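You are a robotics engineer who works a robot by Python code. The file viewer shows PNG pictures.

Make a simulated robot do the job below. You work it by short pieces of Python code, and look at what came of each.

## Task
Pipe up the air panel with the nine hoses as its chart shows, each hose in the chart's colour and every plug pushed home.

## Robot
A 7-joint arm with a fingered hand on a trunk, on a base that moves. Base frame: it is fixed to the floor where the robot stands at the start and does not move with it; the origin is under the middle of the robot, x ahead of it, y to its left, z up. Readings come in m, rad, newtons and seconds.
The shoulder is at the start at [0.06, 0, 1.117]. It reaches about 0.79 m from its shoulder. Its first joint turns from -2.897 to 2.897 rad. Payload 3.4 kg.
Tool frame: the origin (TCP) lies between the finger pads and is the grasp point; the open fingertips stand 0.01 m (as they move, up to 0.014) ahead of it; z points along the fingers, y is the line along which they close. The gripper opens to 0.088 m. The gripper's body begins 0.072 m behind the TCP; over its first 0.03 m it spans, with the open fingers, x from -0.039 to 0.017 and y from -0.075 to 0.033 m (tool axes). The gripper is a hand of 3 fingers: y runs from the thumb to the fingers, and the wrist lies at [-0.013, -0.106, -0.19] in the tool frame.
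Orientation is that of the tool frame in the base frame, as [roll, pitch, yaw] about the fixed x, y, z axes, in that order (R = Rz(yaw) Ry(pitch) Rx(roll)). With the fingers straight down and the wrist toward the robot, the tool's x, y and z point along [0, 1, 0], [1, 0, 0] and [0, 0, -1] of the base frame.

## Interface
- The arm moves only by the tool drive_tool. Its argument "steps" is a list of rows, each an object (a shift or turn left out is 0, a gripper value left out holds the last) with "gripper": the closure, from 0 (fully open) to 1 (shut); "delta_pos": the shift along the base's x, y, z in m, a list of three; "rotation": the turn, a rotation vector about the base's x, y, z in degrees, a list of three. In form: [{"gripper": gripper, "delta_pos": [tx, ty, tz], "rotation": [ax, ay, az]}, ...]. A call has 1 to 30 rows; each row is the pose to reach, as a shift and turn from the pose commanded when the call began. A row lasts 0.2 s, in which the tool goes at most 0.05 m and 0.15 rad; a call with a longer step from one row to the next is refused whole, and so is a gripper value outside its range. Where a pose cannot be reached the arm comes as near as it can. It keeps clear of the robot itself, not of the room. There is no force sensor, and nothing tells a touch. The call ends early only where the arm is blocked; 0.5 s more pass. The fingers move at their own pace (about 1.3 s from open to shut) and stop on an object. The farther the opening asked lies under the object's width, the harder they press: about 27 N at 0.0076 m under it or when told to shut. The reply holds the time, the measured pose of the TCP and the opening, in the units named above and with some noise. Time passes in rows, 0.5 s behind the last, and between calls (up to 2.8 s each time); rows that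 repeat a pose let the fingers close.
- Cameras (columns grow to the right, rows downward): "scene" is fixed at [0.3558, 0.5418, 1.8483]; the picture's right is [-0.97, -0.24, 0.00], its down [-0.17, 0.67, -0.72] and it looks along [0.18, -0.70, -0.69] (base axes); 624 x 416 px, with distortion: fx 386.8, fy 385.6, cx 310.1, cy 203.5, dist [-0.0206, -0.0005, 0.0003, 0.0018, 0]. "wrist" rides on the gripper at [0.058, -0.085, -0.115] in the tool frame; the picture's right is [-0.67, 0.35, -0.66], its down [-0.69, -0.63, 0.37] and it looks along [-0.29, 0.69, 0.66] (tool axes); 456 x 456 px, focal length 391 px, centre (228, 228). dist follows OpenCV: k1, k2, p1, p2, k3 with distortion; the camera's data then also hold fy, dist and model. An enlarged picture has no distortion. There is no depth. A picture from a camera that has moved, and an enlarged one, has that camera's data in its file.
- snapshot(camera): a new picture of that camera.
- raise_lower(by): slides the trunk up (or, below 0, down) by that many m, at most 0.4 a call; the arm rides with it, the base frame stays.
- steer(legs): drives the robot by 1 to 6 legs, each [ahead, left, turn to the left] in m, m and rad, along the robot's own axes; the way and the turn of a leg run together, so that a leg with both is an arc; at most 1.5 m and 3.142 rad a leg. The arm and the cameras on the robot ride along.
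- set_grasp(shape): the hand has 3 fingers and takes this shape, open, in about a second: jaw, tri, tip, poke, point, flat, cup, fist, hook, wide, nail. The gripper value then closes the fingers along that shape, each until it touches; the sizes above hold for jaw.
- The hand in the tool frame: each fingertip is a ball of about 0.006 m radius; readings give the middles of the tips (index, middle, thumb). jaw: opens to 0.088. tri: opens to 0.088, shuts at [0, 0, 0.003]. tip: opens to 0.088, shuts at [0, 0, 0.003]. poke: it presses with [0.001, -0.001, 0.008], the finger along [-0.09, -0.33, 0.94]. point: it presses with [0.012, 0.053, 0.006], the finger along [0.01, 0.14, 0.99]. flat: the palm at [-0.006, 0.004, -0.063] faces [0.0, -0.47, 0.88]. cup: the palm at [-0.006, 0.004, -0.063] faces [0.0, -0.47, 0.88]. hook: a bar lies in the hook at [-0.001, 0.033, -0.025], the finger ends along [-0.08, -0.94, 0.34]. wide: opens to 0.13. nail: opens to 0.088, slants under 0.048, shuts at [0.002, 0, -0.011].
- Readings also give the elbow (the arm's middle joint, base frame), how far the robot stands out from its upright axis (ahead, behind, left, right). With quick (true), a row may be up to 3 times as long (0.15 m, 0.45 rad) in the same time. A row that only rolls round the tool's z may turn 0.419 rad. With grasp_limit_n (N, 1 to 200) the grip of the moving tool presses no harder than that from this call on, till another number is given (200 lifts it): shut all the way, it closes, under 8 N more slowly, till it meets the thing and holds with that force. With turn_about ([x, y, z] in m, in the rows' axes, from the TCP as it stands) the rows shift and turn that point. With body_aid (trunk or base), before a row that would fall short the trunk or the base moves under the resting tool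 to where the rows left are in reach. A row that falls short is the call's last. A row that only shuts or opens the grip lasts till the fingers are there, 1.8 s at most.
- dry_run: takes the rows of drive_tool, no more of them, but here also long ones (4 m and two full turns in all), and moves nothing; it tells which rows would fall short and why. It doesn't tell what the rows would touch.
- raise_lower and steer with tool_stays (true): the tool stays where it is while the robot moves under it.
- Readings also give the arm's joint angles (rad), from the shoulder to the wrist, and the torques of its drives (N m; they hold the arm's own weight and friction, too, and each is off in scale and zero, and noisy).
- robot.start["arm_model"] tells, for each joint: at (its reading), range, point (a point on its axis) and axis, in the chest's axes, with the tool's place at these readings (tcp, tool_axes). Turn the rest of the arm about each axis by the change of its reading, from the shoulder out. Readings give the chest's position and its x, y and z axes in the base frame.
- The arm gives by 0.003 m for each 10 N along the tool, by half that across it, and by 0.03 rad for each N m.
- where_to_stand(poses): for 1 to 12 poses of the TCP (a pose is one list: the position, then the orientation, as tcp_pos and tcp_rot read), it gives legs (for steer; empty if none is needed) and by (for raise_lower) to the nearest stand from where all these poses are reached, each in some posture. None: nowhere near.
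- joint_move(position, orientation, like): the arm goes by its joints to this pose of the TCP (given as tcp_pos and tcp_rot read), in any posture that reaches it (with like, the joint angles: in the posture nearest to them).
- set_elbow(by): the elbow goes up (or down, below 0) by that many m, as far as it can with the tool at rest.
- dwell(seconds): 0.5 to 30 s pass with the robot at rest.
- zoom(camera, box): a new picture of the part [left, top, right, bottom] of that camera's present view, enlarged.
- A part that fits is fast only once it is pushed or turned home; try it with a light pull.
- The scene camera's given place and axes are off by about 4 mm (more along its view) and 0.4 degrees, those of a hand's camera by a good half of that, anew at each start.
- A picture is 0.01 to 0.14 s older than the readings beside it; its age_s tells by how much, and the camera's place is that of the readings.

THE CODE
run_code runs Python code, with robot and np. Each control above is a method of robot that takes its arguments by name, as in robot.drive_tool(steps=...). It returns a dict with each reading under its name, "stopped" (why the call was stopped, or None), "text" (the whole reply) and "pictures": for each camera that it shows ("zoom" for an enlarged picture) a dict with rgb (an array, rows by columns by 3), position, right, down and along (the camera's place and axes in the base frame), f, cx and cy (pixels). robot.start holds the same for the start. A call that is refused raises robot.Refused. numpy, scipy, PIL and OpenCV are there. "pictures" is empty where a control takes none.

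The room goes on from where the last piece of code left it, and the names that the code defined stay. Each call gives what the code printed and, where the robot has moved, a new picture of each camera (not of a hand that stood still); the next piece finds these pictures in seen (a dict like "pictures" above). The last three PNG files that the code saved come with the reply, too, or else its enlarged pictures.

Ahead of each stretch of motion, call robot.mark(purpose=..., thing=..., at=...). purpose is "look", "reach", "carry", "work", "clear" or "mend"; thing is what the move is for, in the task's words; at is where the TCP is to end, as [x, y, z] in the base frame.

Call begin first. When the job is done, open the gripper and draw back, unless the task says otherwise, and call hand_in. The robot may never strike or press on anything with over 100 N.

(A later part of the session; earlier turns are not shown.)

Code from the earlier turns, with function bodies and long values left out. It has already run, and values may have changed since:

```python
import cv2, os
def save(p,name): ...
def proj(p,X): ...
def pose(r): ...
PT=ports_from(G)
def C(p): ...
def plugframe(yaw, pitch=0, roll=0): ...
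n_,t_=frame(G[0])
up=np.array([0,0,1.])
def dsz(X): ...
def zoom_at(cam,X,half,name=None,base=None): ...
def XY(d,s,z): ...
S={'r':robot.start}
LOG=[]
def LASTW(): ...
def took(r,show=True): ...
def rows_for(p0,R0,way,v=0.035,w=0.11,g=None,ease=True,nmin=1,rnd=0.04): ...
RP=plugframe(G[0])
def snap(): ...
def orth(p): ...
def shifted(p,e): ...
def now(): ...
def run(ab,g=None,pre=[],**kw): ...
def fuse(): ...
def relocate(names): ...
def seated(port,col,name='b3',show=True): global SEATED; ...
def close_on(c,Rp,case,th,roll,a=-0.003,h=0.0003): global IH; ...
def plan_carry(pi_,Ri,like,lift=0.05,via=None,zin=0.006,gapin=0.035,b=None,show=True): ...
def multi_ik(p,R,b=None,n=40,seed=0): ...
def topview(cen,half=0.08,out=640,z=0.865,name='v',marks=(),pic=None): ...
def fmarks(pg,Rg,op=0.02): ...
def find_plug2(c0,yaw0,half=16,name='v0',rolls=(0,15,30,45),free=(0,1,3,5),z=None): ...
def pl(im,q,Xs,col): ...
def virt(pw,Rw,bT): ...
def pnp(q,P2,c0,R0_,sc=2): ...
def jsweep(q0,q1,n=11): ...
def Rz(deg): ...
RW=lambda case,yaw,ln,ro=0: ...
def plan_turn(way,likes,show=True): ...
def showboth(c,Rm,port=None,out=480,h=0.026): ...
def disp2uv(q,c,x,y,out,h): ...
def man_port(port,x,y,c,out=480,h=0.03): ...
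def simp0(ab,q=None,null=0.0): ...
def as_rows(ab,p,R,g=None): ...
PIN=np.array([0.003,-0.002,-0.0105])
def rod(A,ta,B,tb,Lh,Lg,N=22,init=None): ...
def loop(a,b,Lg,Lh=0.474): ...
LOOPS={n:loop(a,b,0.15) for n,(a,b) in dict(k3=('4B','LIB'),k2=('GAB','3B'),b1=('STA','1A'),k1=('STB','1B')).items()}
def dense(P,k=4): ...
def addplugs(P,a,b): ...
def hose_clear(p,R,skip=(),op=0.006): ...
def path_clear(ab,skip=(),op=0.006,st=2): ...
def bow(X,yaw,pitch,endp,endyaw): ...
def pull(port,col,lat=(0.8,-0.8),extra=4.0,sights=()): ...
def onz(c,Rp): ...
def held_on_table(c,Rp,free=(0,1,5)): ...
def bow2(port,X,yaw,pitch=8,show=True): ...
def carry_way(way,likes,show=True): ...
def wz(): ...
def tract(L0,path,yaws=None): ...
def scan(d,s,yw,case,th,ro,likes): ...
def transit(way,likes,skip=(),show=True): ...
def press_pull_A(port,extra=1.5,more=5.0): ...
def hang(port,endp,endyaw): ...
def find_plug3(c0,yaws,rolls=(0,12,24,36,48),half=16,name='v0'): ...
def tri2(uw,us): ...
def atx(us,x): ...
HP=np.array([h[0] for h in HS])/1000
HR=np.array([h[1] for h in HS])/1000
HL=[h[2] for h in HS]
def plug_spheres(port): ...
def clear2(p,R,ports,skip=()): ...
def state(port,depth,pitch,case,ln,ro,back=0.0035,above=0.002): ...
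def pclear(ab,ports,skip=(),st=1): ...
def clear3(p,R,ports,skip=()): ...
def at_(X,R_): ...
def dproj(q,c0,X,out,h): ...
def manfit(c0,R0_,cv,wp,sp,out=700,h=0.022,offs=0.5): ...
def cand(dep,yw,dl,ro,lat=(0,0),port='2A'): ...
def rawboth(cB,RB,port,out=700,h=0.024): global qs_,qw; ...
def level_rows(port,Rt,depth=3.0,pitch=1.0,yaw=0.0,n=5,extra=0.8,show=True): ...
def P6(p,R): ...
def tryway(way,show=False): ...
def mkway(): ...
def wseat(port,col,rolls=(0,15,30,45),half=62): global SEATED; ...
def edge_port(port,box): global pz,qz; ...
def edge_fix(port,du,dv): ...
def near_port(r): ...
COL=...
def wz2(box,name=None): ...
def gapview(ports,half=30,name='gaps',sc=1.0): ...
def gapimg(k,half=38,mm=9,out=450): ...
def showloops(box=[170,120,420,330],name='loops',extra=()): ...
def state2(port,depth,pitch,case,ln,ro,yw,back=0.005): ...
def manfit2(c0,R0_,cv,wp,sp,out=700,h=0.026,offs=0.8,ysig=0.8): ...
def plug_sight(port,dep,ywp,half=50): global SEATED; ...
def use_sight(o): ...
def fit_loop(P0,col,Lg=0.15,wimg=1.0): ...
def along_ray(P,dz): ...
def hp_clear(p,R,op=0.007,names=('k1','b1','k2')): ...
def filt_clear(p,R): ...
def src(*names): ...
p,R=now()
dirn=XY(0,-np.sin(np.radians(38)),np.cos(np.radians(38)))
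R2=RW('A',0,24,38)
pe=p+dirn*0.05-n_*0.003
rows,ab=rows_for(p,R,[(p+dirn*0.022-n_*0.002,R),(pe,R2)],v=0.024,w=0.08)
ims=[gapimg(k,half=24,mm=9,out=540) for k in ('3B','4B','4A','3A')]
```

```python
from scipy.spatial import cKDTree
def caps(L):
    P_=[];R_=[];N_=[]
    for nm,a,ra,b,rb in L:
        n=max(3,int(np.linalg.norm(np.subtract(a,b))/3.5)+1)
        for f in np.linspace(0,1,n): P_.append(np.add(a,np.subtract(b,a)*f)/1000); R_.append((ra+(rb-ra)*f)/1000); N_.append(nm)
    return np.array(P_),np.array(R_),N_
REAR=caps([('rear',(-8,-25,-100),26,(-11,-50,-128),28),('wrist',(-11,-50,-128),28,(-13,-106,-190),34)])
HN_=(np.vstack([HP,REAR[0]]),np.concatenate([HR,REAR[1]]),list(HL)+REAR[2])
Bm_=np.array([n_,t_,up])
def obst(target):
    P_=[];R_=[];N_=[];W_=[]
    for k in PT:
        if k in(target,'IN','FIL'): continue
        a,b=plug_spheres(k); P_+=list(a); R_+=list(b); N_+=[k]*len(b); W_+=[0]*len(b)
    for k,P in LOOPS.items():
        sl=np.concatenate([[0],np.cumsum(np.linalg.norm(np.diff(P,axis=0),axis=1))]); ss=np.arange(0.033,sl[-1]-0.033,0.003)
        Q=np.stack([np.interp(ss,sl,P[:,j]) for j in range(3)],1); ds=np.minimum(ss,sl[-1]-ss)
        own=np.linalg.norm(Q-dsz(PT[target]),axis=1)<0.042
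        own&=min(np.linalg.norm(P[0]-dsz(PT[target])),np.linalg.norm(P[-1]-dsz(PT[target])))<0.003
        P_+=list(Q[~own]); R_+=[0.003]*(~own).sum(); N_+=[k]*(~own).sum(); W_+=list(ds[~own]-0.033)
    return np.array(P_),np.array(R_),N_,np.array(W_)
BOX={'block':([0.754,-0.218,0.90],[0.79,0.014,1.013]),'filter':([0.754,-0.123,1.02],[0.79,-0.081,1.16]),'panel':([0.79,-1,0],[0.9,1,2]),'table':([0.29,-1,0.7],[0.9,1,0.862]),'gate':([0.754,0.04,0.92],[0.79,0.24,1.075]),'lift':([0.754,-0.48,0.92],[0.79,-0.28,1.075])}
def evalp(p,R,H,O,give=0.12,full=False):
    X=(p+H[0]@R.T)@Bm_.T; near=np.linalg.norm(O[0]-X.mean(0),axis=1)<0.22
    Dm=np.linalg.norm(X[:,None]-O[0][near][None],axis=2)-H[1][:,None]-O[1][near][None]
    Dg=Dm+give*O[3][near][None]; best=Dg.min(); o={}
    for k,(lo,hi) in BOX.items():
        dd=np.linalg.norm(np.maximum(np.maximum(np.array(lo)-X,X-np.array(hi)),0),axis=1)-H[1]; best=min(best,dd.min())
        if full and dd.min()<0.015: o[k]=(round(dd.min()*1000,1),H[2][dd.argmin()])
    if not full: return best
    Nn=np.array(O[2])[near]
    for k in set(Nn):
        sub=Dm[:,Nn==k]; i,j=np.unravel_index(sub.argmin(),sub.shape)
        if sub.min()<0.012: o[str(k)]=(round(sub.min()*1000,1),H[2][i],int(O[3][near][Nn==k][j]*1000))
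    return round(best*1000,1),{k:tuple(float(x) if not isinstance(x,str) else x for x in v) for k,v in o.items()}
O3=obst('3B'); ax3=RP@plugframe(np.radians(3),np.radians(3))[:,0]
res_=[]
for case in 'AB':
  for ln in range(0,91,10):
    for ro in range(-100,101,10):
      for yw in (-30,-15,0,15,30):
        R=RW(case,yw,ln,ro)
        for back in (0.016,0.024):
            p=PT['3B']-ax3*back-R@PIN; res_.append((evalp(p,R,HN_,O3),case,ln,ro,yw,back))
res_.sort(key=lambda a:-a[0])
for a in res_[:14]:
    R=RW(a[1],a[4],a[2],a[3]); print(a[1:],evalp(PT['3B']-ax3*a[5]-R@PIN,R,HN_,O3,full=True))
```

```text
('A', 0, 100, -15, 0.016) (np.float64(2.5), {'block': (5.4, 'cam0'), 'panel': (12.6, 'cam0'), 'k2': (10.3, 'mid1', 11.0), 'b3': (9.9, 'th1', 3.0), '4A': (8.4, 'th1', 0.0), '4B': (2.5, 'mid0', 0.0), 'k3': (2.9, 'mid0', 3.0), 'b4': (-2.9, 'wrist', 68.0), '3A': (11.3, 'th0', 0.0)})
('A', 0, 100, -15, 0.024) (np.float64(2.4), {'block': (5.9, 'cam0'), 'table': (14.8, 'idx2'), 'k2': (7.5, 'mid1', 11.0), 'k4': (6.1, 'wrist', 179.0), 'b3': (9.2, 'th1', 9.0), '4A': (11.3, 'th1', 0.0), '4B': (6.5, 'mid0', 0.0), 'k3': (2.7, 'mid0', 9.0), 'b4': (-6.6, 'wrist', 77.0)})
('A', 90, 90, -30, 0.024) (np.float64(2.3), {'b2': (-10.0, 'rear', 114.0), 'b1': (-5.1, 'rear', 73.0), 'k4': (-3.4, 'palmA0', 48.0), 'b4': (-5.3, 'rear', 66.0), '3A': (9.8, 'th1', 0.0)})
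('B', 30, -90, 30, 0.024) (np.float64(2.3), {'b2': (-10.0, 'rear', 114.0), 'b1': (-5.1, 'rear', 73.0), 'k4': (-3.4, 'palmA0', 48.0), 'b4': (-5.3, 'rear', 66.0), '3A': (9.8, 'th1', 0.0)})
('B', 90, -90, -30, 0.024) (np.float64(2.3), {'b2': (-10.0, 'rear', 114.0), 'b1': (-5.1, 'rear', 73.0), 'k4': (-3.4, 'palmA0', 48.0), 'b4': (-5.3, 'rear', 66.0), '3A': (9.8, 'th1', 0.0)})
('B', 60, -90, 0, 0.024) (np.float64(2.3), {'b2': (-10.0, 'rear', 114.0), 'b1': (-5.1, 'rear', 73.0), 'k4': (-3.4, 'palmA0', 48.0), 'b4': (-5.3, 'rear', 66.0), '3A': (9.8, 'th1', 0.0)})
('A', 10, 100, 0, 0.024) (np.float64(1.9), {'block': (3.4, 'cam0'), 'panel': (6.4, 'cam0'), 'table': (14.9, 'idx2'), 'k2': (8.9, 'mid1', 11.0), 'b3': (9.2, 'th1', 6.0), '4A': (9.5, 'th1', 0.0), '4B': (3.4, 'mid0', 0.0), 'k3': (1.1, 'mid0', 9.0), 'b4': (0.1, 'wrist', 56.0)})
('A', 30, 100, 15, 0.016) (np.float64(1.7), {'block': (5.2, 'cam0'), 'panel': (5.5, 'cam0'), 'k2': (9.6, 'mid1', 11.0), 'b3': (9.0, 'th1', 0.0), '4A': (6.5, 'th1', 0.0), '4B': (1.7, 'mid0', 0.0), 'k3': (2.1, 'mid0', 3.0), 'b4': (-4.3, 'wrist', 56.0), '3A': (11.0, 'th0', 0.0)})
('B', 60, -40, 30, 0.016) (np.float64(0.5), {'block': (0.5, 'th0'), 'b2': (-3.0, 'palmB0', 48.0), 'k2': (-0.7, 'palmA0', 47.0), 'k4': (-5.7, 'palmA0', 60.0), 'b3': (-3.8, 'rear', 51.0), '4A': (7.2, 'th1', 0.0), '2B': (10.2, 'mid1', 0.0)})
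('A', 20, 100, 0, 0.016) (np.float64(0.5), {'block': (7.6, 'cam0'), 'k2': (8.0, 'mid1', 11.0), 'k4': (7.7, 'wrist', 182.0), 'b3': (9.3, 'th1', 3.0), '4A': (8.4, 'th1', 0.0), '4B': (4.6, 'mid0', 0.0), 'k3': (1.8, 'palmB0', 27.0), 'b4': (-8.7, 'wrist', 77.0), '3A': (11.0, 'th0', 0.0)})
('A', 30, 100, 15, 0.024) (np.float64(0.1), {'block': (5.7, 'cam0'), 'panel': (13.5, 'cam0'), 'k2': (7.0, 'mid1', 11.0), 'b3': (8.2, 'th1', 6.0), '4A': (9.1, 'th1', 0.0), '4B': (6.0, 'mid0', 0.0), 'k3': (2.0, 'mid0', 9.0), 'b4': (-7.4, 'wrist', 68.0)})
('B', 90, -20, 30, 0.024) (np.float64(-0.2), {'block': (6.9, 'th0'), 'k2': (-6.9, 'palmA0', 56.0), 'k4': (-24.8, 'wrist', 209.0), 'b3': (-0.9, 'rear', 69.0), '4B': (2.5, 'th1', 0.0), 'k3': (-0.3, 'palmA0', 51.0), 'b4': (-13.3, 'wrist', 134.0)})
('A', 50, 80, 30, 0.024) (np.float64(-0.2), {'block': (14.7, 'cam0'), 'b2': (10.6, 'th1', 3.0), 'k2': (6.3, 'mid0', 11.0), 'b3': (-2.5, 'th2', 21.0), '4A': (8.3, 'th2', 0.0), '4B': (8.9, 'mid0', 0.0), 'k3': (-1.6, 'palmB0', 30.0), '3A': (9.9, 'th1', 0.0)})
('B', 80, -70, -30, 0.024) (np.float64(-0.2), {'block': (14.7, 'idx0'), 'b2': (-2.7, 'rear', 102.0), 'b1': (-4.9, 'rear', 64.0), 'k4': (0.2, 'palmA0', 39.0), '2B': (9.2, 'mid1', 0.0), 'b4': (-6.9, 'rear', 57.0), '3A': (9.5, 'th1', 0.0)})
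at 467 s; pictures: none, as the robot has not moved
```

```python
a=np.asarray(robot.start['pictures']['wrist']['rgb']).astype(np.uint8); save(cv2.resize(a,None,fx=2,fy=2,interpolation=cv2.INTER_CUBIC),'w0')
pz_=zoom_at('scene',now()[0]-now()[1][:,2]*0.045,34); save(cv2.resize(np.asarray(pz_['rgb']).astype(np.uint8),None,fx=2,fy=2,interpolation=cv2.INTER_CUBIC),'h0')
for r_ in LOG:
    if r_.get('shape')=='jaw': print(r_['t'],r_['opening'],r_['fingertips'],list(r_.get('pictures',{}).keys()))
print(robot.start['fingertips'])
```

```text
1.4 0.0876 [[0.0045, 0.0497, 0.0022], [-0.0086, 0.0502, 0.0027], [-0.0006, -0.05, 0.0004]] []
7.2 0.0353 [[0.0041, 0.0229, 0.0036], [-0.0092, 0.0237, 0.0036], [-0.0007, -0.0237, 0.0019]] []
8.6 0.0353 [[0.0041, 0.0229, 0.0036], [-0.0092, 0.0237, 0.0036], [-0.0007, -0.0237, 0.0019]] []
9.9 0.0139 [[0.0054, 0.0077, 0.0011], [-0.0096, 0.0127, 0.0024], [0.0013, -0.0048, -0.0004]] []
11.1 0.0329 [[0.0047, 0.0231, 0.0031], [-0.0094, 0.0224, 0.0035], [-0.0003, -0.0229, 0.0015]] []
13.8 0.0093 [[0.0044, 0.0074, 0.003], [-0.0087, 0.0101, 0.004], [0.0005, -0.0132, 0.0019]] []
15.1 0.0 [[0.0055, 0.0026, 0.0039], [-0.0092, 0.0018, 0.0025], [0.0003, -0.0066, 0.0026]] []
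[[0.0045, 0.0497, 0.0022], [-0.0086, 0.0502, 0.0027], [-0.0006, -0.05, 0.0004]]
at 467 s; pictures: w0.png, h0.png
```

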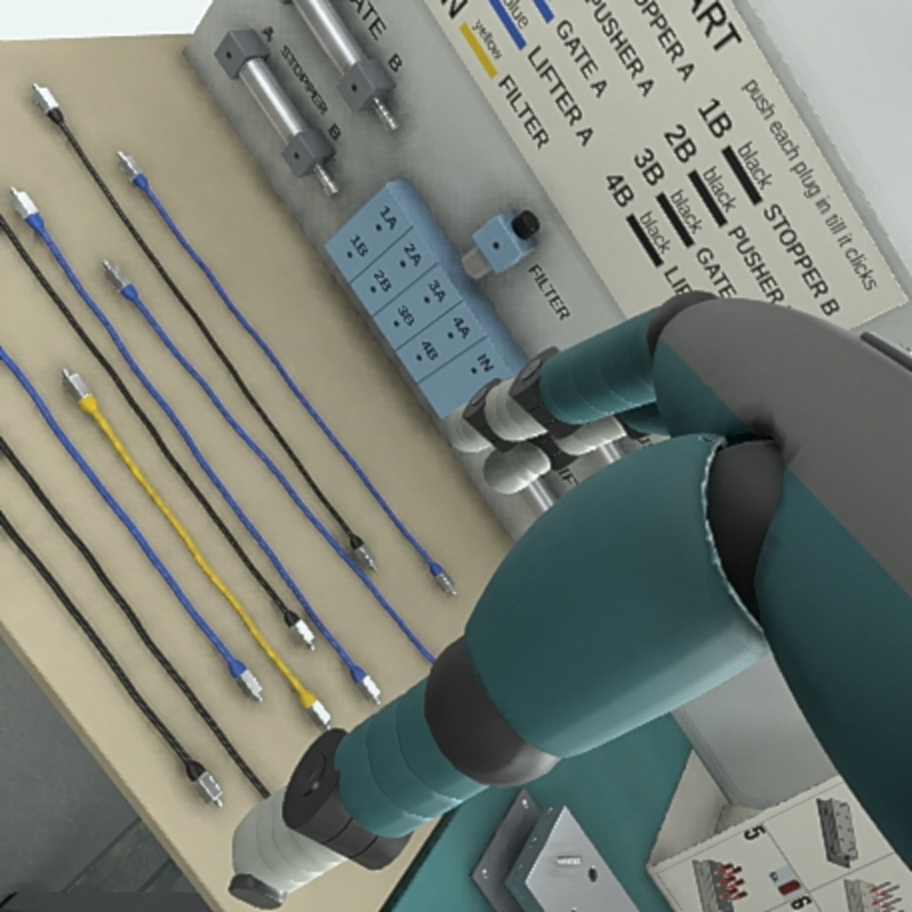

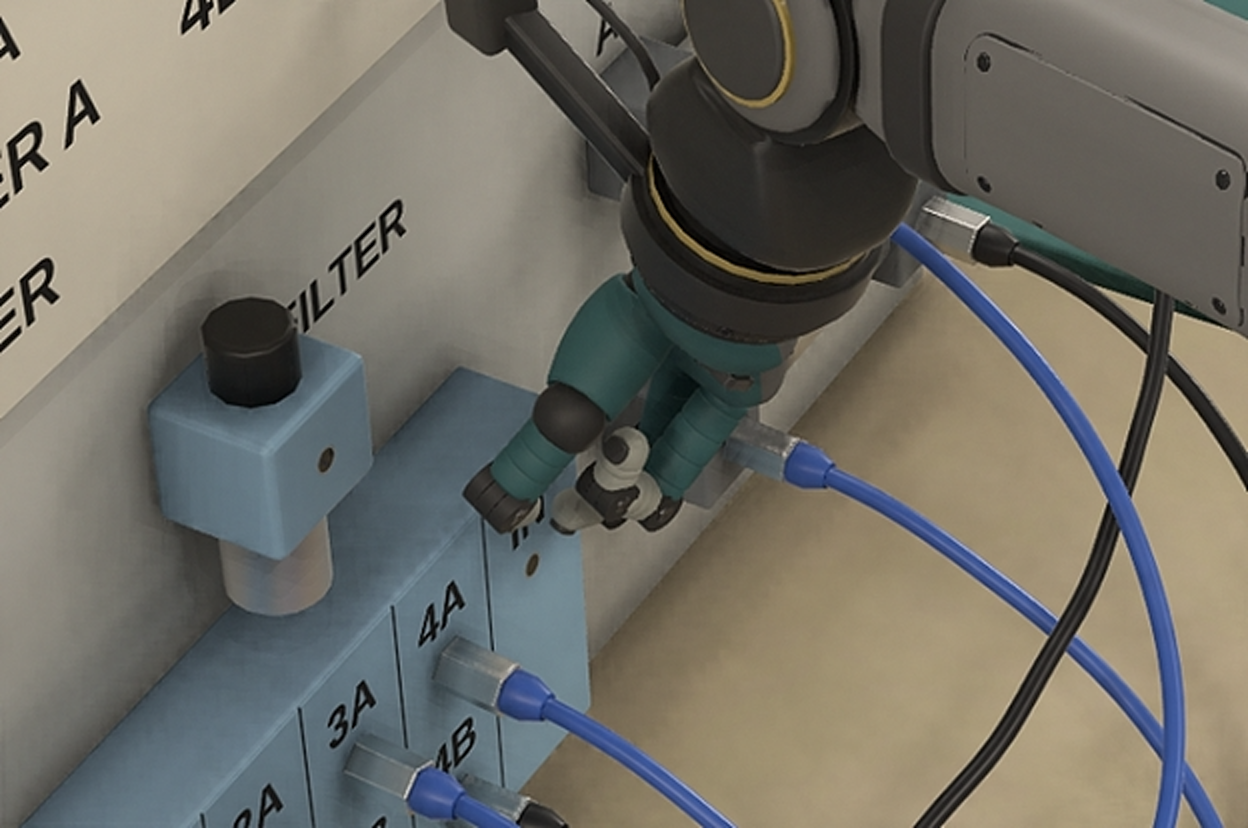

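```python
cp=np.array([0.058,-0.085,-0.115]); Mc=orth(np.array([[-0.67,0.35,-0.66],[-0.69,-0.63,0.37],[-0.29,0.69,0.66]]).T) if False else np.array([[-0.67,0.35,-0.66],[-0.69,-0.63,0.37],[-0.29,0.69,0.66]]).T
w=LASTW(); pT,RT=now(); cw=C(w); cp=RT.T@(cw['position']-pT); Mc=RT.T@np.array([cw['right'],cw['down'],cw['along']]).T; print(cp,Mc.T.round(3))
def bp(u,v,x):
    d=Mc@np.array([(u/2-228)/391,(v/2-228)/391,1]); t=(x/1000-cp[0])/d[0]; return np.round((cp+t*d)*1000,1)
def fp(X):
    v=Mc.T@(np.array(X)/1000-cp); return np.round(2*(228+391*v[:2]/v[2])),round(v[2]*1000)
print('jaw tips',fp((4.5,49.7,2.2)),fp((-8.6,50.2,2.7)),fp((-0.6,-50,0.4)),'nail tips',fp((1.9,17.9,-10.4)),fp((2.8,-17.8,-12.1)))
for nm,u,v,x in [('j idx DIP',497,412,5),('j idx PIP',548,388,5),('idx MCP',690,335,5),('j th IP',340,800,-1),('j th MCP',490,715,-2),('th CMC',745,500,-3),('n DIP',505,462,3),('n PIP',575,388,4),('n th IP',362,748,1),('n th MCP',527,755,-2)]:
    print(nm,bp(u,v,x),bp(u,v,x+3))
```

```text
[ 0.0553 -0.0851 -0.1162] [[-0.669  0.348 -0.657]
 [-0.687 -0.628  0.366]
 [-0.286  0.696  0.659]]
jaw tips (array([469., 429.]), 186) (array([504., 466.]), 191) (array([275., 850.]), 117) nail tips (array([466., 509.]), 157) (array([396., 647.]), 130)
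j idx DIP [ 5.  48.5 -8.6] [  8.   40.5 -15. ]
j idx PIP [  5.   45.5 -25.5] [  8.   37.8 -30.9]
idx MCP [  5.   33.8 -62.5] [  8.   26.7 -65.7]
j th IP [ -1.  -42.7 -10.5] [  2.  -44.9 -16.2]
j th MCP [ -2.  -31.9 -36.8] [  1.  -34.7 -41. ]
th CMC [ -3.   -4.6 -71.7] [  0.   -8.7 -74. ]
n DIP [  3.   26.9 -18.8] [  6.   20.5 -24.4]
n PIP [  4.   40.6 -33.8] [  7.   33.3 -38.6]
n th IP [  1.  -35.7 -13.4] [  4.  -38.5 -19.1]
n th MCP [ -2.  -39.2 -46.7] [  1.  -41.6 -50.3]
at 467 s; pictures: none, as the robot has not moved
```

```python
def jawmodel(op):
    yt=op/2+6; L=[]
    for nm,x0,x1 in (('idx',4.5,4.5),('mid',-12,-9)):
        M=np.array([x0,36,-60.]); T=np.array([x1,yt,3.]); dl=np.linalg.norm(T-M); bul=np.sqrt(max(70.5**2-dl**2,0))*0.42
        e=(T-M)/dl; nn=np.array([0,e[2],-e[1]]); P1=M+(T-M)*0.5+nn*bul; P2=M+(T-M)*0.8+nn*bul*0.65
        L+=[(nm+'2',M,7.5,P1,6.8),(nm+'1',P1,6.8,P2,6.2),(nm+'0',P2,6.2,T,6)]
    M=np.array([-3,-14,-72.]); T=np.array([0,-yt,2.]); P1=M+(T-M)*0.5+[0,-9,0]; P2=M+(T-M)*0.83+[0,-3,0]
    L+=[('th2',M,13,P1,10),('th1',P1,9,P2,7.5),('th0',P2,7.5,T,6.5)]
    L+=[('palmA',(4,32,-66),10,(2,-25,-95),15),('palmB',(-13,32,-66),10,(-14,-25,-95),15),('cam',(61,-92,-122),16,(10,-85,-150),8),('rear',(-8,-25,-100),26,(-11,-50,-128),28),('wrist',(-11,-50,-128),28,(-13,-106,-190),34)]
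    return caps(L)
HJ=jawmodel(14); JP=np.array([0,0,0.002])
res_=[]
for case in 'AB':
  for ln in range(5,46,5):
    for ro in range(-24,25,3):
      for yw in (-10,0,10):
        R=RW(case,yw,ln,ro)
        for back in (0.014,0.018):
            p=PT['3B']-ax3*back-R@JP; res_.append((evalp(p,R,HJ,O3),case,ln,ro,yw,back))
res_.sort(key=lambda a:-a[0])
for cs in 'AB':
  for a in [x for x in res_ if x[1]==cs][:7]:
    R=RW(a[1],a[4],a[2],a[3]); print(a[1:],evalp(PT['3B']-ax3*a[5]-R@JP,R,HJ,O3,full=True))
for k in ('b2','b4','b3','k2','k4','k3'):
    P=LOOPS[k] if k!='k2' else LOOPS[k][::-1]; P=P[:25]; print(k,[ (dd,round(np.interp(dd,(0.754-P[:,0])*1000,P[:,1])*1000),round(np.interp(dd,(0.754-P[:,0])*1000,P[:,2])*1000)) for dd in (0,35,50,65,80)])
```

```text
('A', 30, -9, 0, 0.018) (np.float64(5.5), {'block': (7.8, 'idx0'), 'b2': (2.6, 'palmB', 33.0), 'b3': (3.2, 'mid2', 24.0), '4A': (5.5, 'idx2', 0.0), '4B': (10.2, 'mid1', 0.0), 'b4': (4.4, 'th2', 18.0), '2A': (10.7, 'th2', 0.0)})
('A', 30, -18, 10, 0.018) (np.float64(5.5), {'block': (5.8, 'idx0'), 'b2': (1.4, 'palmB', 39.0), 'b3': (4.8, 'mid2', 18.0), '4A': (7.5, 'idx2', 0.0), '4B': (10.2, 'mid1', 0.0), 'b4': (1.1, 'rear', 45.0), '3A': (11.6, 'idx2', 0.0)})
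('A', 30, -3, -10, 0.018) (np.float64(5.4), {'block': (9.4, 'th0'), 'b2': (1.8, 'palmB', 33.0), 'k2': (11.5, 'mid0', 11.0), 'b3': (3.9, 'idx2', 12.0), '4A': (8.1, 'idx2', 0.0), '4B': (10.6, 'idx1', 0.0), 'b4': (4.4, 'th2', 15.0), '2A': (7.7, 'th2', 0.0)})
('A', 25, -15, 10, 0.018) (np.float64(5.3), {'block': (5.6, 'idx0'), 'b2': (5.0, 'palmB', 30.0), 'b3': (3.9, 'mid2', 12.0), '4A': (5.3, 'idx2', 0.0), '4B': (10.0, 'mid1', 0.0), 'b4': (4.1, 'th2', 21.0), '3A': (10.2, 'palmA', 0.0), '2A': (11.2, 'th2', 0.0)})
('A', 30, -15, 10, 0.018) (np.float64(4.5), {'block': (5.7, 'idx0'), 'b2': (2.2, 'th2', 33.0), 'b3': (2.3, 'mid2', 18.0), '4A': (5.3, 'idx2', 0.0), '4B': (9.3, 'mid1', 0.0), 'b4': (3.8, 'rear', 45.0)})
('A', 30, -3, -10, 0.014) (np.float64(4.5), {'block': (5.4, 'th0'), 'b2': (1.0, 'palmB', 30.0), 'b3': (4.3, 'idx2', 9.0), '4A': (6.2, 'idx2', 0.0), '4B': (10.7, 'idx1', 0.0), 'b4': (4.3, 'th2', 9.0), '3A': (10.6, 'th2', 0.0), '2A': (5.7, 'th2', 0.0)})
('A', 20, -15, 10, 0.018) (np.float64(4.4), {'block': (5.5, 'idx0'), 'b2': (6.9, 'palmB', 21.0), 'b3': (5.3, 'mid2', 9.0), '4A': (5.3, 'idx2', 0.0), '4B': (10.7, 'mid1', 0.0), 'b4': (3.0, 'th2', 15.0), '3A': (9.1, 'palmA', 0.0), '2A': (7.1, 'th2', 0.0)})
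('B', 35, 6, 0, 0.018) (np.float64(4.2), {'block': (4.2, 'mid0'), 'b2': (0.6, 'palmA', 30.0), 'b3': (5.0, 'th2', 18.0), '4A': (10.7, 'th2', 0.0), '2B': (11.1, 'idx1', 0.0), 'b4': (2.6, 'idx2', 24.0), '2A': (4.5, 'mid2', 0.0)})
('B', 30, 3, 10, 0.018) (np.float64(4.1), {'block': (6.2, 'mid0'), 'b2': (2.1, 'palmA', 27.0), 'b3': (3.3, 'th2', 9.0), '4A': (4.4, 'th2', 0.0), 'b4': (5.2, 'mid2', 6.0), '3A': (11.5, 'th2', 0.0), '2A': (5.4, 'mid2', 0.0)})
('B', 35, 9, 0, 0.018) (np.float64(4.0), {'block': (4.2, 'mid0'), 'b2': (0.4, 'palmA', 30.0), 'b3': (2.5, 'th2', 21.0), '4A': (9.6, 'th2', 0.0), '2B': (11.9, 'idx1', 0.0), 'b4': (5.3, 'idx2', 24.0), '2A': (6.4, 'mid2', 0.0)})
('B', 30, 9, 0, 0.018) (np.float64(3.7), {'block': (3.9, 'mid0'), 'b2': (3.4, 'palmA', 24.0), 'b3': (2.3, 'th2', 12.0), '4A': (6.1, 'th2', 0.0), '4B': (11.9, 'th1', 0.0), 'b4': (6.0, 'idx2', 18.0), '3A': (10.7, 'palmB', 0.0), '2A': (5.2, 'mid2', 0.0)})
('B', 30, 0, 10, 0.018) (np.float64(3.3), {'block': (6.3, 'mid0'), 'b2': (2.4, 'palmA', 27.0), 'b3': (5.7, 'th2', 9.0), '4A': (6.5, 'th2', 0.0), '2B': (11.6, 'mid1', 0.0), 'b4': (2.6, 'mid2', 6.0), '3A': (9.2, 'th2', 0.0), '2A': (3.7, 'mid2', 0.0)})
('B', 25, 3, 10, 0.018) (np.float64(3.1), {'block': (6.0, 'mid0'), 'b2': (5.1, 'palmA', 21.0), 'b3': (4.1, 'th2', 3.0), '4A': (3.1, 'th2', 0.0), 'b4': (4.8, 'mid2', 3.0), '3A': (9.2, 'th2', 0.0), '2A': (3.2, 'mid2', 0.0)})
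('B', 25, 9, 0, 0.018) (np.float64(3.1), {'block': (3.6, 'mid0'), 'b2': (6.0, 'palmA', 18.0), 'b3': (2.2, 'th2', 9.0), '4A': (3.3, 'th2', 0.0), '4B': (11.9, 'th1', 0.0), 'b4': (6.5, 'idx2', 12.0), '3A': (9.7, 'palmB', 0.0), '2A': (4.6, 'mid2', 0.0)})
b2 [(0, -102, 983), (35, -102, 981), (50, -101, 980), (65, -97, 977), (80, -90, 975)]
b4 [(0, -59, 983), (35, -59, 981), (50, -59, 979), (65, -61, 976), (80, -64, 973)]
b3 [(0, -146, 983), (35, -146, 981), (50, -146, 979), (65, -145, 976), (80, -143, 971)]
k2 [(0, -102, 931), (35, -103, 929), (50, -103, 928), (65, -102, 926), (80, -100, 923)]
k4 [(0, -59, 931), (35, -59, 929), (50, -62, 929), (65, -69, 928), (80, -80, 928)]
k3 [(0, -146, 931), (35, -147, 929), (50, -147, 927), (65, -149, 924), (80, -153, 920)]
at 467 s; pictures: none, as the robot has not moved
```

```python
R3=RW('A',2,27,-8); p3=PT['3B']-ax3*0.018-R3@JP
print('final',evalp(p3,R3,HJ,O3,full=True)); HJ22=jawmodel(22)
for b in (0,0.015,0.03,0.045,0.06): print(b,evalp(p3-R3[:,2]*b,R3,HJ22,O3,full=True))
ppre=p3-R3[:,2]*0.095; print(dsz(ppre),evalp(ppre,R3,jawmodel(88),O3,full=True))
p,R=now(); rows,ab=rows_for(p,R,[(XY(0.705,-0.145,1.022),RW('A',1,26,22)),(ppre,R3)],v=0.04,w=0.13)
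for a,B in ab: print(np.round(dsz(a),3),evalp(a,B,HN_,O3,full=True))
q_=simp0(ab); q_=simp0([(p3-R3[:,2]*b,R3) for b in np.linspace(0.095,0,6)],q=q_)
```

```text
final (np.float64(3.2), {'block': (7.3, 'idx0'), 'b2': (4.8, 'palmB', 30.0), 'b3': (1.7, 'mid2', 21.0), '4A': (3.2, 'idx2', 0.0), '4B': (9.7, 'mid1', 0.0), 'b4': (6.1, 'th2', 15.0), '3A': (11.8, 'th2', 0.0), '2A': (10.4, 'th2', 0.0)})
0 (np.float64(1.7), {'block': (7.1, 'idx0'), 'b2': (4.8, 'palmB', 30.0), 'b3': (0.9, 'mid2', 21.0), '4A': (1.7, 'idx2', 0.0), '4B': (6.1, 'mid1', 0.0), 'k3': (9.5, 'mid1', 0.0), '2B': (11.2, 'th1', 0.0), 'b4': (5.3, 'th2', 15.0), '3A': (12.0, 'palmA', 0.0), '2A': (9.6, 'th2', 0.0)})
0.015 (np.float64(1.7), {'block': (14.0, 'idx0'), 'b2': (10.3, 'th2', 27.0), 'b3': (1.0, 'mid2', 18.0), '4A': (1.7, 'idx2', 0.0), 'b4': (2.3, 'th2', 15.0), '2A': (7.5, 'th2', 0.0)})
0.03 (np.float64(3.3), {'b3': (1.8, 'mid2', 21.0), '4A': (5.4, 'idx1', 0.0), 'b4': (1.3, 'th2', 18.0), '2A': (9.4, 'th1', 0.0)})
0.045 (np.float64(4.7), {'b2': (5.8, 'idx0', 0.0), 'b3': (8.8, 'mid1', 21.0), 'b4': (6.2, 'th1', 18.0), '3A': (4.7, 'idx0', 0.0)})
0.06 (np.float64(4.7), {'b2': (4.3, 'idx0', 6.0), 'b4': (10.2, 'th0', 18.0), '3A': (4.7, 'idx0', 0.0)})
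[ 0.6914 -0.0929  1.016 ] (np.float64(26.9), {})
[ 0.736 -0.164  1.015] (np.float64(15.1), {})
[ 0.722 -0.155  1.018] (np.float64(24.9), {})
[ 0.707 -0.145  1.021] (np.float64(35.1), {})
[ 0.702 -0.133  1.021] (np.float64(39.2), {})
[ 0.699 -0.12   1.019] (np.float64(42.4), {})
[ 0.695 -0.108  1.018] (np.float64(44.4), {})
[ 0.693 -0.098  1.017] (np.float64(42.2), {})
[ 0.691 -0.093  1.016] (np.float64(40.0), {})
sim end [-0.34  0.64 -0.44  1.59 -0.89  0.7   2.34] err 0.0 elbow [0.316 0.073 1.309] min|J6| 0.66 margin [2.42 1.11 2.13 0.8  1.97 0.99 0.66]
sim end [-0.26  0.97 -0.41  1.32 -0.85  0.64  2.39] err 0.0 elbow [0.37  0.072 1.24 ] min|J6| 0.64 margin [2.52 1.09 2.13 0.98 1.97 1.31 0.61]
at 467 s; pictures: none, as the robot has not moved
```

```python
R3=RW('A',2,27,-9.5); p3=PT['3B']-ax3*0.018-R3@JP; ppre=p3-R3[:,2]*0.097
p,R=now(); rows,ab=rows_for(p,R,[(XY(0.705,-0.145,1.022),RW('A',1,26,22)),(ppre,R3)],v=0.04,w=0.13)
robot.mark(purpose='reach',thing='black hose, plug 3B',at=[float(a) for a in p3])
r=run(ab,g=0.73)
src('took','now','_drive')
r=robot.set_grasp(shape='jaw'); print(r['text'])
```

```text
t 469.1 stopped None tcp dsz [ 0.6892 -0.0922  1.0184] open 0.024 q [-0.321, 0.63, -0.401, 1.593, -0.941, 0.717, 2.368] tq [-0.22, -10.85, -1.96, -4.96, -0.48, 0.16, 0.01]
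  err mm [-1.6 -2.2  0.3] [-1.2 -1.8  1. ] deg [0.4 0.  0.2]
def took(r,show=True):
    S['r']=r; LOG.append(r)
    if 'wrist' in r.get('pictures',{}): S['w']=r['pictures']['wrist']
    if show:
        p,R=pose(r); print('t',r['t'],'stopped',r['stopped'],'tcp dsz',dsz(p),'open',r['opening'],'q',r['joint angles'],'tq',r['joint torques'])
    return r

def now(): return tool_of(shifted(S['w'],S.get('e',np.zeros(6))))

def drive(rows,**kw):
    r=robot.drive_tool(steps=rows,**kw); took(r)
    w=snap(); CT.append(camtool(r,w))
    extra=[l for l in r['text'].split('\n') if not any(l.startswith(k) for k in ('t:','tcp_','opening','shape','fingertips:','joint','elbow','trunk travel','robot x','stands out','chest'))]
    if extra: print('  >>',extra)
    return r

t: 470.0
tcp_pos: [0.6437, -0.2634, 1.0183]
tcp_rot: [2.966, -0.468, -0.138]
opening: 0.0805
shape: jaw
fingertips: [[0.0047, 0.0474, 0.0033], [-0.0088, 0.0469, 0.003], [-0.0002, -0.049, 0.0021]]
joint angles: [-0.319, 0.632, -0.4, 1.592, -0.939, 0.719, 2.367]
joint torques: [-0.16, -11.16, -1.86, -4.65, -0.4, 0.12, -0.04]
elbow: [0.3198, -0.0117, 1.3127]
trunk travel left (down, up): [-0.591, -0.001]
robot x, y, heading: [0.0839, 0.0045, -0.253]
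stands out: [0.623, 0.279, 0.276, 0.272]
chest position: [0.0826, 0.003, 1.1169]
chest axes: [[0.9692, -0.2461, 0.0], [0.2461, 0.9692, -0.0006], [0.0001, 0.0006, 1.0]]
at 470 s; pictures: scene, wrist
```

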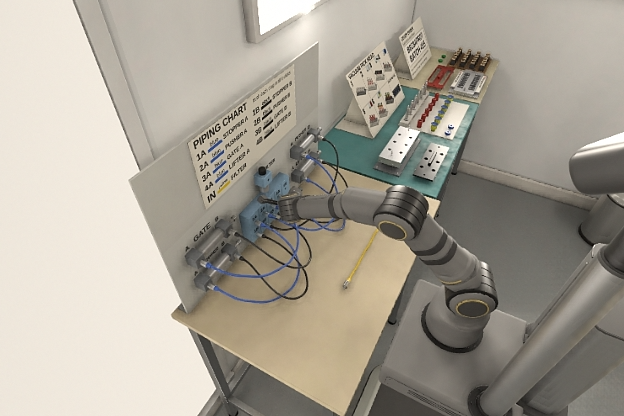

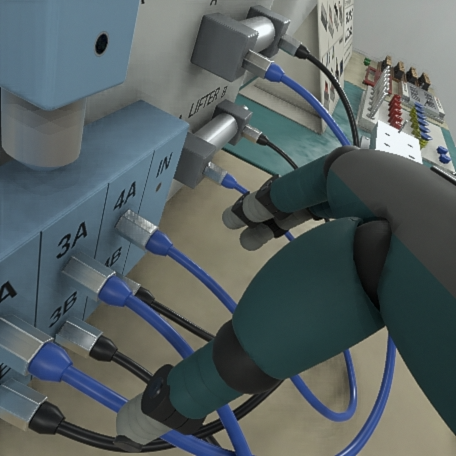

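```python
took(r,show=False); snap(); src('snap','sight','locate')
relocate(['IN','FIL']); p,R=now(); print(np.round(dsz(p-ppre)*1000,1),np.round(dsz(pose(S['r'])[0]-ppre)*1000,1))
wseat('3B',COL['3B'],rolls=(20,30,40))
```

```text
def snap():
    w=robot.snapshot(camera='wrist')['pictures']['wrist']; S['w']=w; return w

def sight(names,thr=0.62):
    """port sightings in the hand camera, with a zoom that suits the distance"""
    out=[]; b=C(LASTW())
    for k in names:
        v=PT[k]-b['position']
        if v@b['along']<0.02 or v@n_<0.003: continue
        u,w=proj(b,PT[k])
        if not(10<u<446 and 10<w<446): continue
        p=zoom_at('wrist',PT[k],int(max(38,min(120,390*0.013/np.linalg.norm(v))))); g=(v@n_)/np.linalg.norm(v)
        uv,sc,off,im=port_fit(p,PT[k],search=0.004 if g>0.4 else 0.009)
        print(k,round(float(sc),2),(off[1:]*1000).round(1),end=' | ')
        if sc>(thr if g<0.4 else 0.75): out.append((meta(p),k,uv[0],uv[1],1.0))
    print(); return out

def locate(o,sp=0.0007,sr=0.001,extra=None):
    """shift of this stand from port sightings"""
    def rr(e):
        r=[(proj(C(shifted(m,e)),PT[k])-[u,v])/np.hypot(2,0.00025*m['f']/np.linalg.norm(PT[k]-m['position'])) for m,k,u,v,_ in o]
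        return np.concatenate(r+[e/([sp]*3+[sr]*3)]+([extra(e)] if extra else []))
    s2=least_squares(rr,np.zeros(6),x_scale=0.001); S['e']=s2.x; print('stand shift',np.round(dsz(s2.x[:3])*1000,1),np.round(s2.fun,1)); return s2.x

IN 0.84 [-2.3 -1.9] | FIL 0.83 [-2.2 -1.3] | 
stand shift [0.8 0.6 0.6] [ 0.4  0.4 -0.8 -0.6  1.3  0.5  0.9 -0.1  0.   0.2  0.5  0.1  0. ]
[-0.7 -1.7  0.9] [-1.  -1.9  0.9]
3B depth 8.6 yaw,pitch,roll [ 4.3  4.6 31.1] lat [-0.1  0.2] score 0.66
at 470 s; pictures: w_3B.png
```

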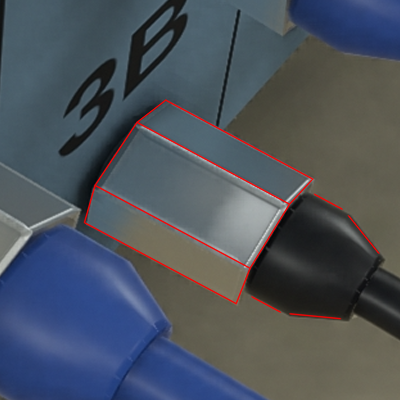

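```python
p,R=now(); ab=[(p3-R3[:,2]*b,R3) for b in (0.094,0.090,0.085,0.080,0.076)]
robot.mark(purpose='reach',thing='black hose, plug 3B',at=[float(a) for a in p3])
r=run(ab,g=0.75); print(r['fingertips'])
relocate(['IN','FIL'])
def drawhand(H,pic,name,sc=2,skip=('cam','wrist','rear')):
    p,R=now(); q=C(pic); im=cv2.resize(np.asarray(pic['rgb']).astype(np.uint8),None,fx=sc,fy=sc,interpolation=cv2.INTER_CUBIC)
    for a,r_,l in list(zip(*H))[::2]:
        if l in skip: continue
        X=p+R@a; z=(X-q['position'])@q['along']; u=proj(q,X); cv2.circle(im,(int(u[0]*sc),int(u[1]*sc)),int(q['f']*r_/z*sc),(255,0,0),1)
    save(im,name)
drawhand(HJ22,shifted(snap(),S['e']),'hw',skip=('cam','wrist','rear','palmA','palmB'))
p,R=now(); drawhand(HJ22,zoom_at('scene',p-R[:,2]*0.03,28),'hs',skip=('cam','wrist','rear','palmA','palmB'))
```

```text
t 471.7 stopped None tcp dsz [ 0.7008 -0.0906  0.9992] open 0.0215 q [-0.318, 0.71, -0.403, 1.543, -0.942, 0.705, 2.403] tq [-0.28, -11.75, -1.85, -4.33, -0.4, 0.1, 0.0]
  err mm [ 0.2  3.  -0.7] [0.8 2.5 0.2] deg [ 0.  -0.2  0.2]
[[0.0062, 0.0133, 0.0032], [-0.009, 0.0141, 0.0032], [-0.0001, -0.016, 0.0012]]
IN 0.85 [-0.1 -1.2] | 
stand shift [ 0.2 -0.4  0.7] [ 0.2 -0.3  0.1 -0.6  1.  -0.3  0.  -0.1 -0.4  0.2 -0.3]
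at 472 s; pictures: scene, wrist, hw.png, hs.png
```

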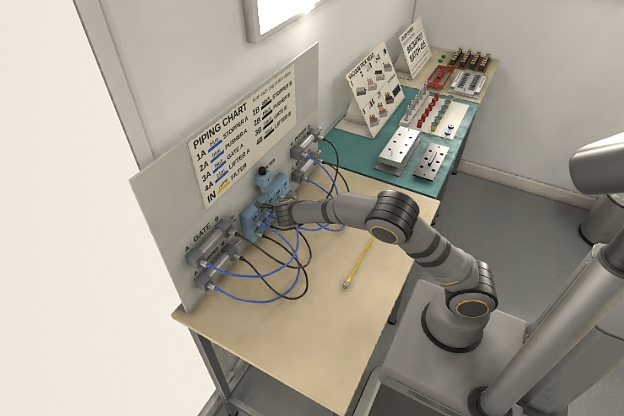

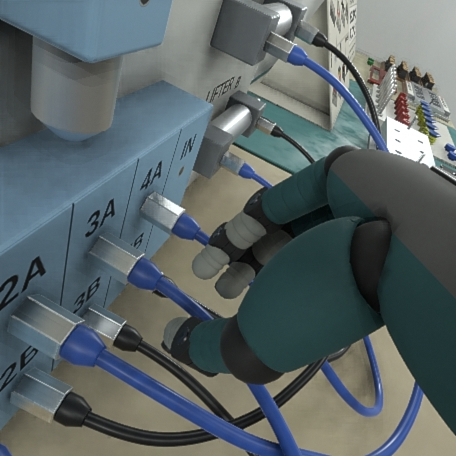

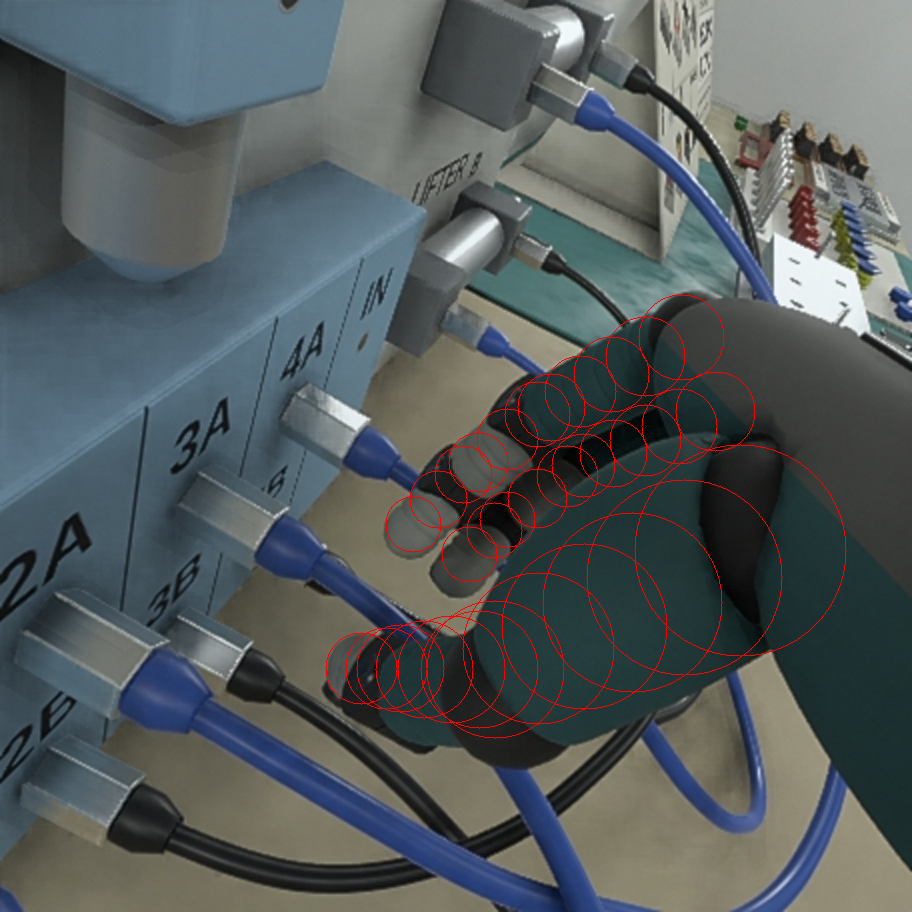

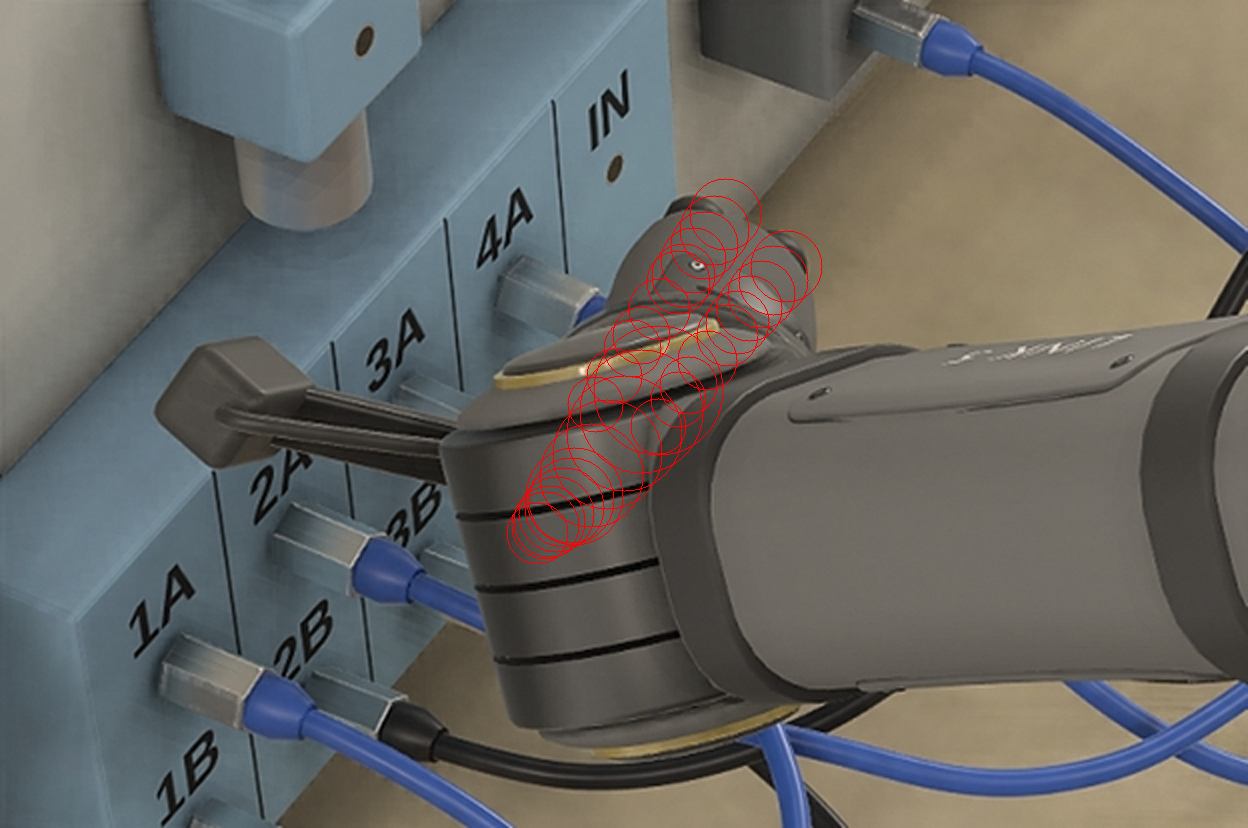

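```python
def jawmodel(op):
    yt=op/2+6; L=[]
    for nm,x0,x1 in (('idx',4.5,5.5),('mid',-12,-9)):
        M=np.array([x0,34,-60.]); T=np.array([x1,yt,3.]); dl=np.linalg.norm(T-M); bul=np.sqrt(max(70.5**2-dl**2,0))*0.42
        e=(T-M)/dl; nn=np.array([0,e[2],-e[1]]); P1=M+(T-M)*0.5+nn*bul; P2=M+(T-M)*0.8+nn*bul*0.65
        L+=[(nm+'2',M,7.5,P1,6.8),(nm+'1',P1,6.8,P2,6.2),(nm+'0',P2,6.2,T,6)]
    M=np.array([-3,-15,-72.]); T=np.array([0,-yt,1.5]); P1=M+(T-M)*0.5+[0,-13,0]; P2=M+(T-M)*0.85+[0,-7,0]
    L+=[('th2',M,13,P1,10),('th1',P1,9,P2,7),('th0',P2,7,T,6.3)]
    L+=[('palmA',(4,32,-66),10,(2,-25,-95),15),('palmB',(-13,32,-66),10,(-14,-25,-95),15),('cam',(61,-92,-122),16,(10,-85,-150),8),('rear',(-8,-25,-100),26,(-11,-50,-128),28),('wrist',(-11,-50,-128),28,(-13,-106,-190),34)]
    return caps(L)
HJ22=jawmodel(22); HJ=jawmodel(14)
drawhand(jawmodel(19),shifted(snap(),S['e']),'hw',skip=('cam','wrist','rear','palmA','palmB'))
for b in (0.07,0.06,0.05,0.04,0.03,0.02,0.01,0):
    o=max((evalp(p3-R3[:,2]*b+t_*x/1000,R3,HJ22,O3,give=0.1),x) for x in np.arange(-10,6))
    print(b,o[1],evalp(p3-R3[:,2]*b+t_*o[1]/1000,R3,HJ22,O3,give=0.1,full=True))
print(np.round(dsz(now()[0]-(p3-R3[:,2]*0.076))*1000,1))
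```

```text
0.07 -5 (np.float64(13.1), {'b2': (11.3, 'mid0', 21.0)})
0.06 -6 (np.float64(8.1), {'b2': (6.9, 'th0', 15.0), 'b4': (10.2, 'th1', 18.0), '3A': (8.1, 'idx0', 0.0)})
0.05 -7 (np.float64(7.9), {'b2': (7.3, 'th0', 12.0), 'b3': (6.4, 'mid1', 21.0), '4A': (10.4, 'idx1', 0.0), 'b4': (8.3, 'th1', 18.0), '3A': (7.9, 'idx0', 0.0)})
0.04 -5 (np.float64(5.5), {'b2': (11.7, 'idx0', 0.0), 'b3': (3.5, 'mid1', 21.0), '4A': (7.3, 'idx1', 0.0), 'b4': (3.7, 'th1', 18.0), '3A': (9.1, 'idx0', 0.0), '2A': (11.2, 'th1', 0.0)})
0.03 -5 (np.float64(0.8), {'b3': (-1.0, 'mid2', 21.0), '4A': (2.6, 'idx1', 0.0), 'b4': (-0.1, 'th2', 18.0), '2A': (9.1, 'th2', 0.0)})
0.02 -3 (np.float64(0.4), {'b3': (-0.2, 'mid2', 18.0), '4A': (0.4, 'idx2', 0.0), 'b4': (-1.1, 'th2', 15.0), '2A': (5.9, 'th2', 0.0)})
0.01 -1 (np.float64(1.4), {'block': (10.8, 'idx0'), 'b2': (10.6, 'th2', 27.0), 'b3': (2.2, 'mid2', 18.0), '4A': (2.2, 'idx2', 0.0), '2B': (11.9, 'th1', 0.0), 'b4': (-0.1, 'th2', 15.0), '2A': (6.0, 'th2', 0.0)})
0 0 (np.float64(3.2), {'block': (6.3, 'idx0'), 'b2': (4.4, 'palmB', 30.0), 'k4': (11.8, 'th1', 0.0), 'b3': (3.6, 'mid2', 18.0), '4A': (3.4, 'idx2', 0.0), '4B': (6.7, 'mid1', 0.0), 'k3': (10.1, 'mid1', 0.0), '2B': (7.0, 'th1', 0.0), 'b4': (1.7, 'th2', 15.0), '3A': (11.6, 'palmA', 0.0), '2A': (7.0, 'th2', 0.0)})
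[ 0.4  2.6 -0. ]
at 472 s; pictures: hw.png
```

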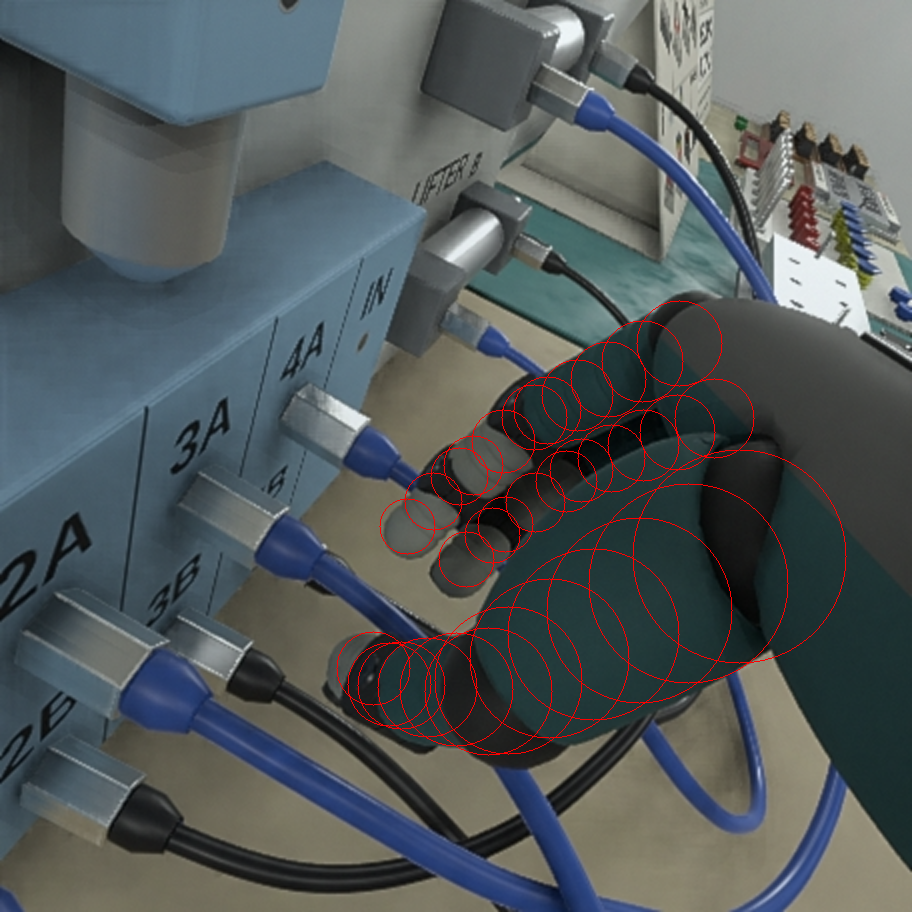

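```python
tr=[(0.071,-4,0),(0.062,-6,-1),(0.051,-6.5,-3),(0.040,-5,-4),(0.030,-4.5,-4),(0.022,-3,-3.5),(0.018,-2.3,-3)]
ab=[(p3-R3[:,2]*b+t_*x/1000+n_*y/1000,R3) for b,x,y in tr]
for a,B in ab: print(evalp(a,B,HJ22,O3,full=True))
r=run(ab,g=0.735); print(r['fingertips']); FREE=r
save(cv2.resize(np.asarray(LASTW()['rgb']).astype(np.uint8),None,fx=2,fy=2,interpolation=cv2.INTER_CUBIC),'w')
```

```text
(np.float64(13.3), {'b2': (10.9, 'mid0', 21.0)})
(np.float64(9.1), {'b2': (7.2, 'th0', 18.0), 'b4': (11.0, 'th1', 21.0), '3A': (9.4, 'idx0', 0.0)})
(np.float64(8.3), {'b2': (6.9, 'th0', 15.0), 'b3': (7.3, 'mid1', 24.0), 'b4': (8.1, 'th1', 21.0), '3A': (8.3, 'idx0', 0.0)})
(np.float64(6.3), {'b2': (11.5, 'idx0', 0.0), 'b3': (3.7, 'mid1', 24.0), '4A': (8.8, 'idx1', 0.0), 'b4': (3.8, 'th1', 24.0), '3A': (10.3, 'idx0', 0.0)})
(np.float64(2.1), {'b3': (-0.6, 'mid2', 24.0), '4A': (4.7, 'idx1', 0.0), 'b4': (-0.5, 'th2', 24.0)})
(np.float64(0.3), {'b3': (-0.4, 'mid2', 21.0), '4A': (2.2, 'idx2', 0.0), 'b4': (-1.9, 'th2', 18.0), '2A': (8.8, 'th2', 0.0)})
(np.float64(0.8), {'b2': (12.0, 'th2', 30.0), 'b3': (0.5, 'mid2', 21.0), '4A': (1.7, 'idx2', 0.0), 'b4': (-1.4, 'th2', 18.0), '2A': (7.8, 'th2', 0.0)})
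t 473.6 stopped None tcp dsz [ 0.7205 -0.1047  0.9503] open 0.0235 q [-0.265, 0.901, -0.398, 1.396, -0.92, 0.67, 2.429] tq [-0.11, -11.03, -2.02, -4.51, -0.31, -0.44, 0.05]
  err mm [-1.8 -2.6  2.2] [-3.1 -1.6  2.3] deg [-0.5  0.1 -0.3]
[[0.0051, 0.0173, 0.0029], [-0.009, 0.0172, 0.0029], [-0.0006, -0.0183, 0.0025]]
at 474 s; pictures: scene, wrist, w.png
```

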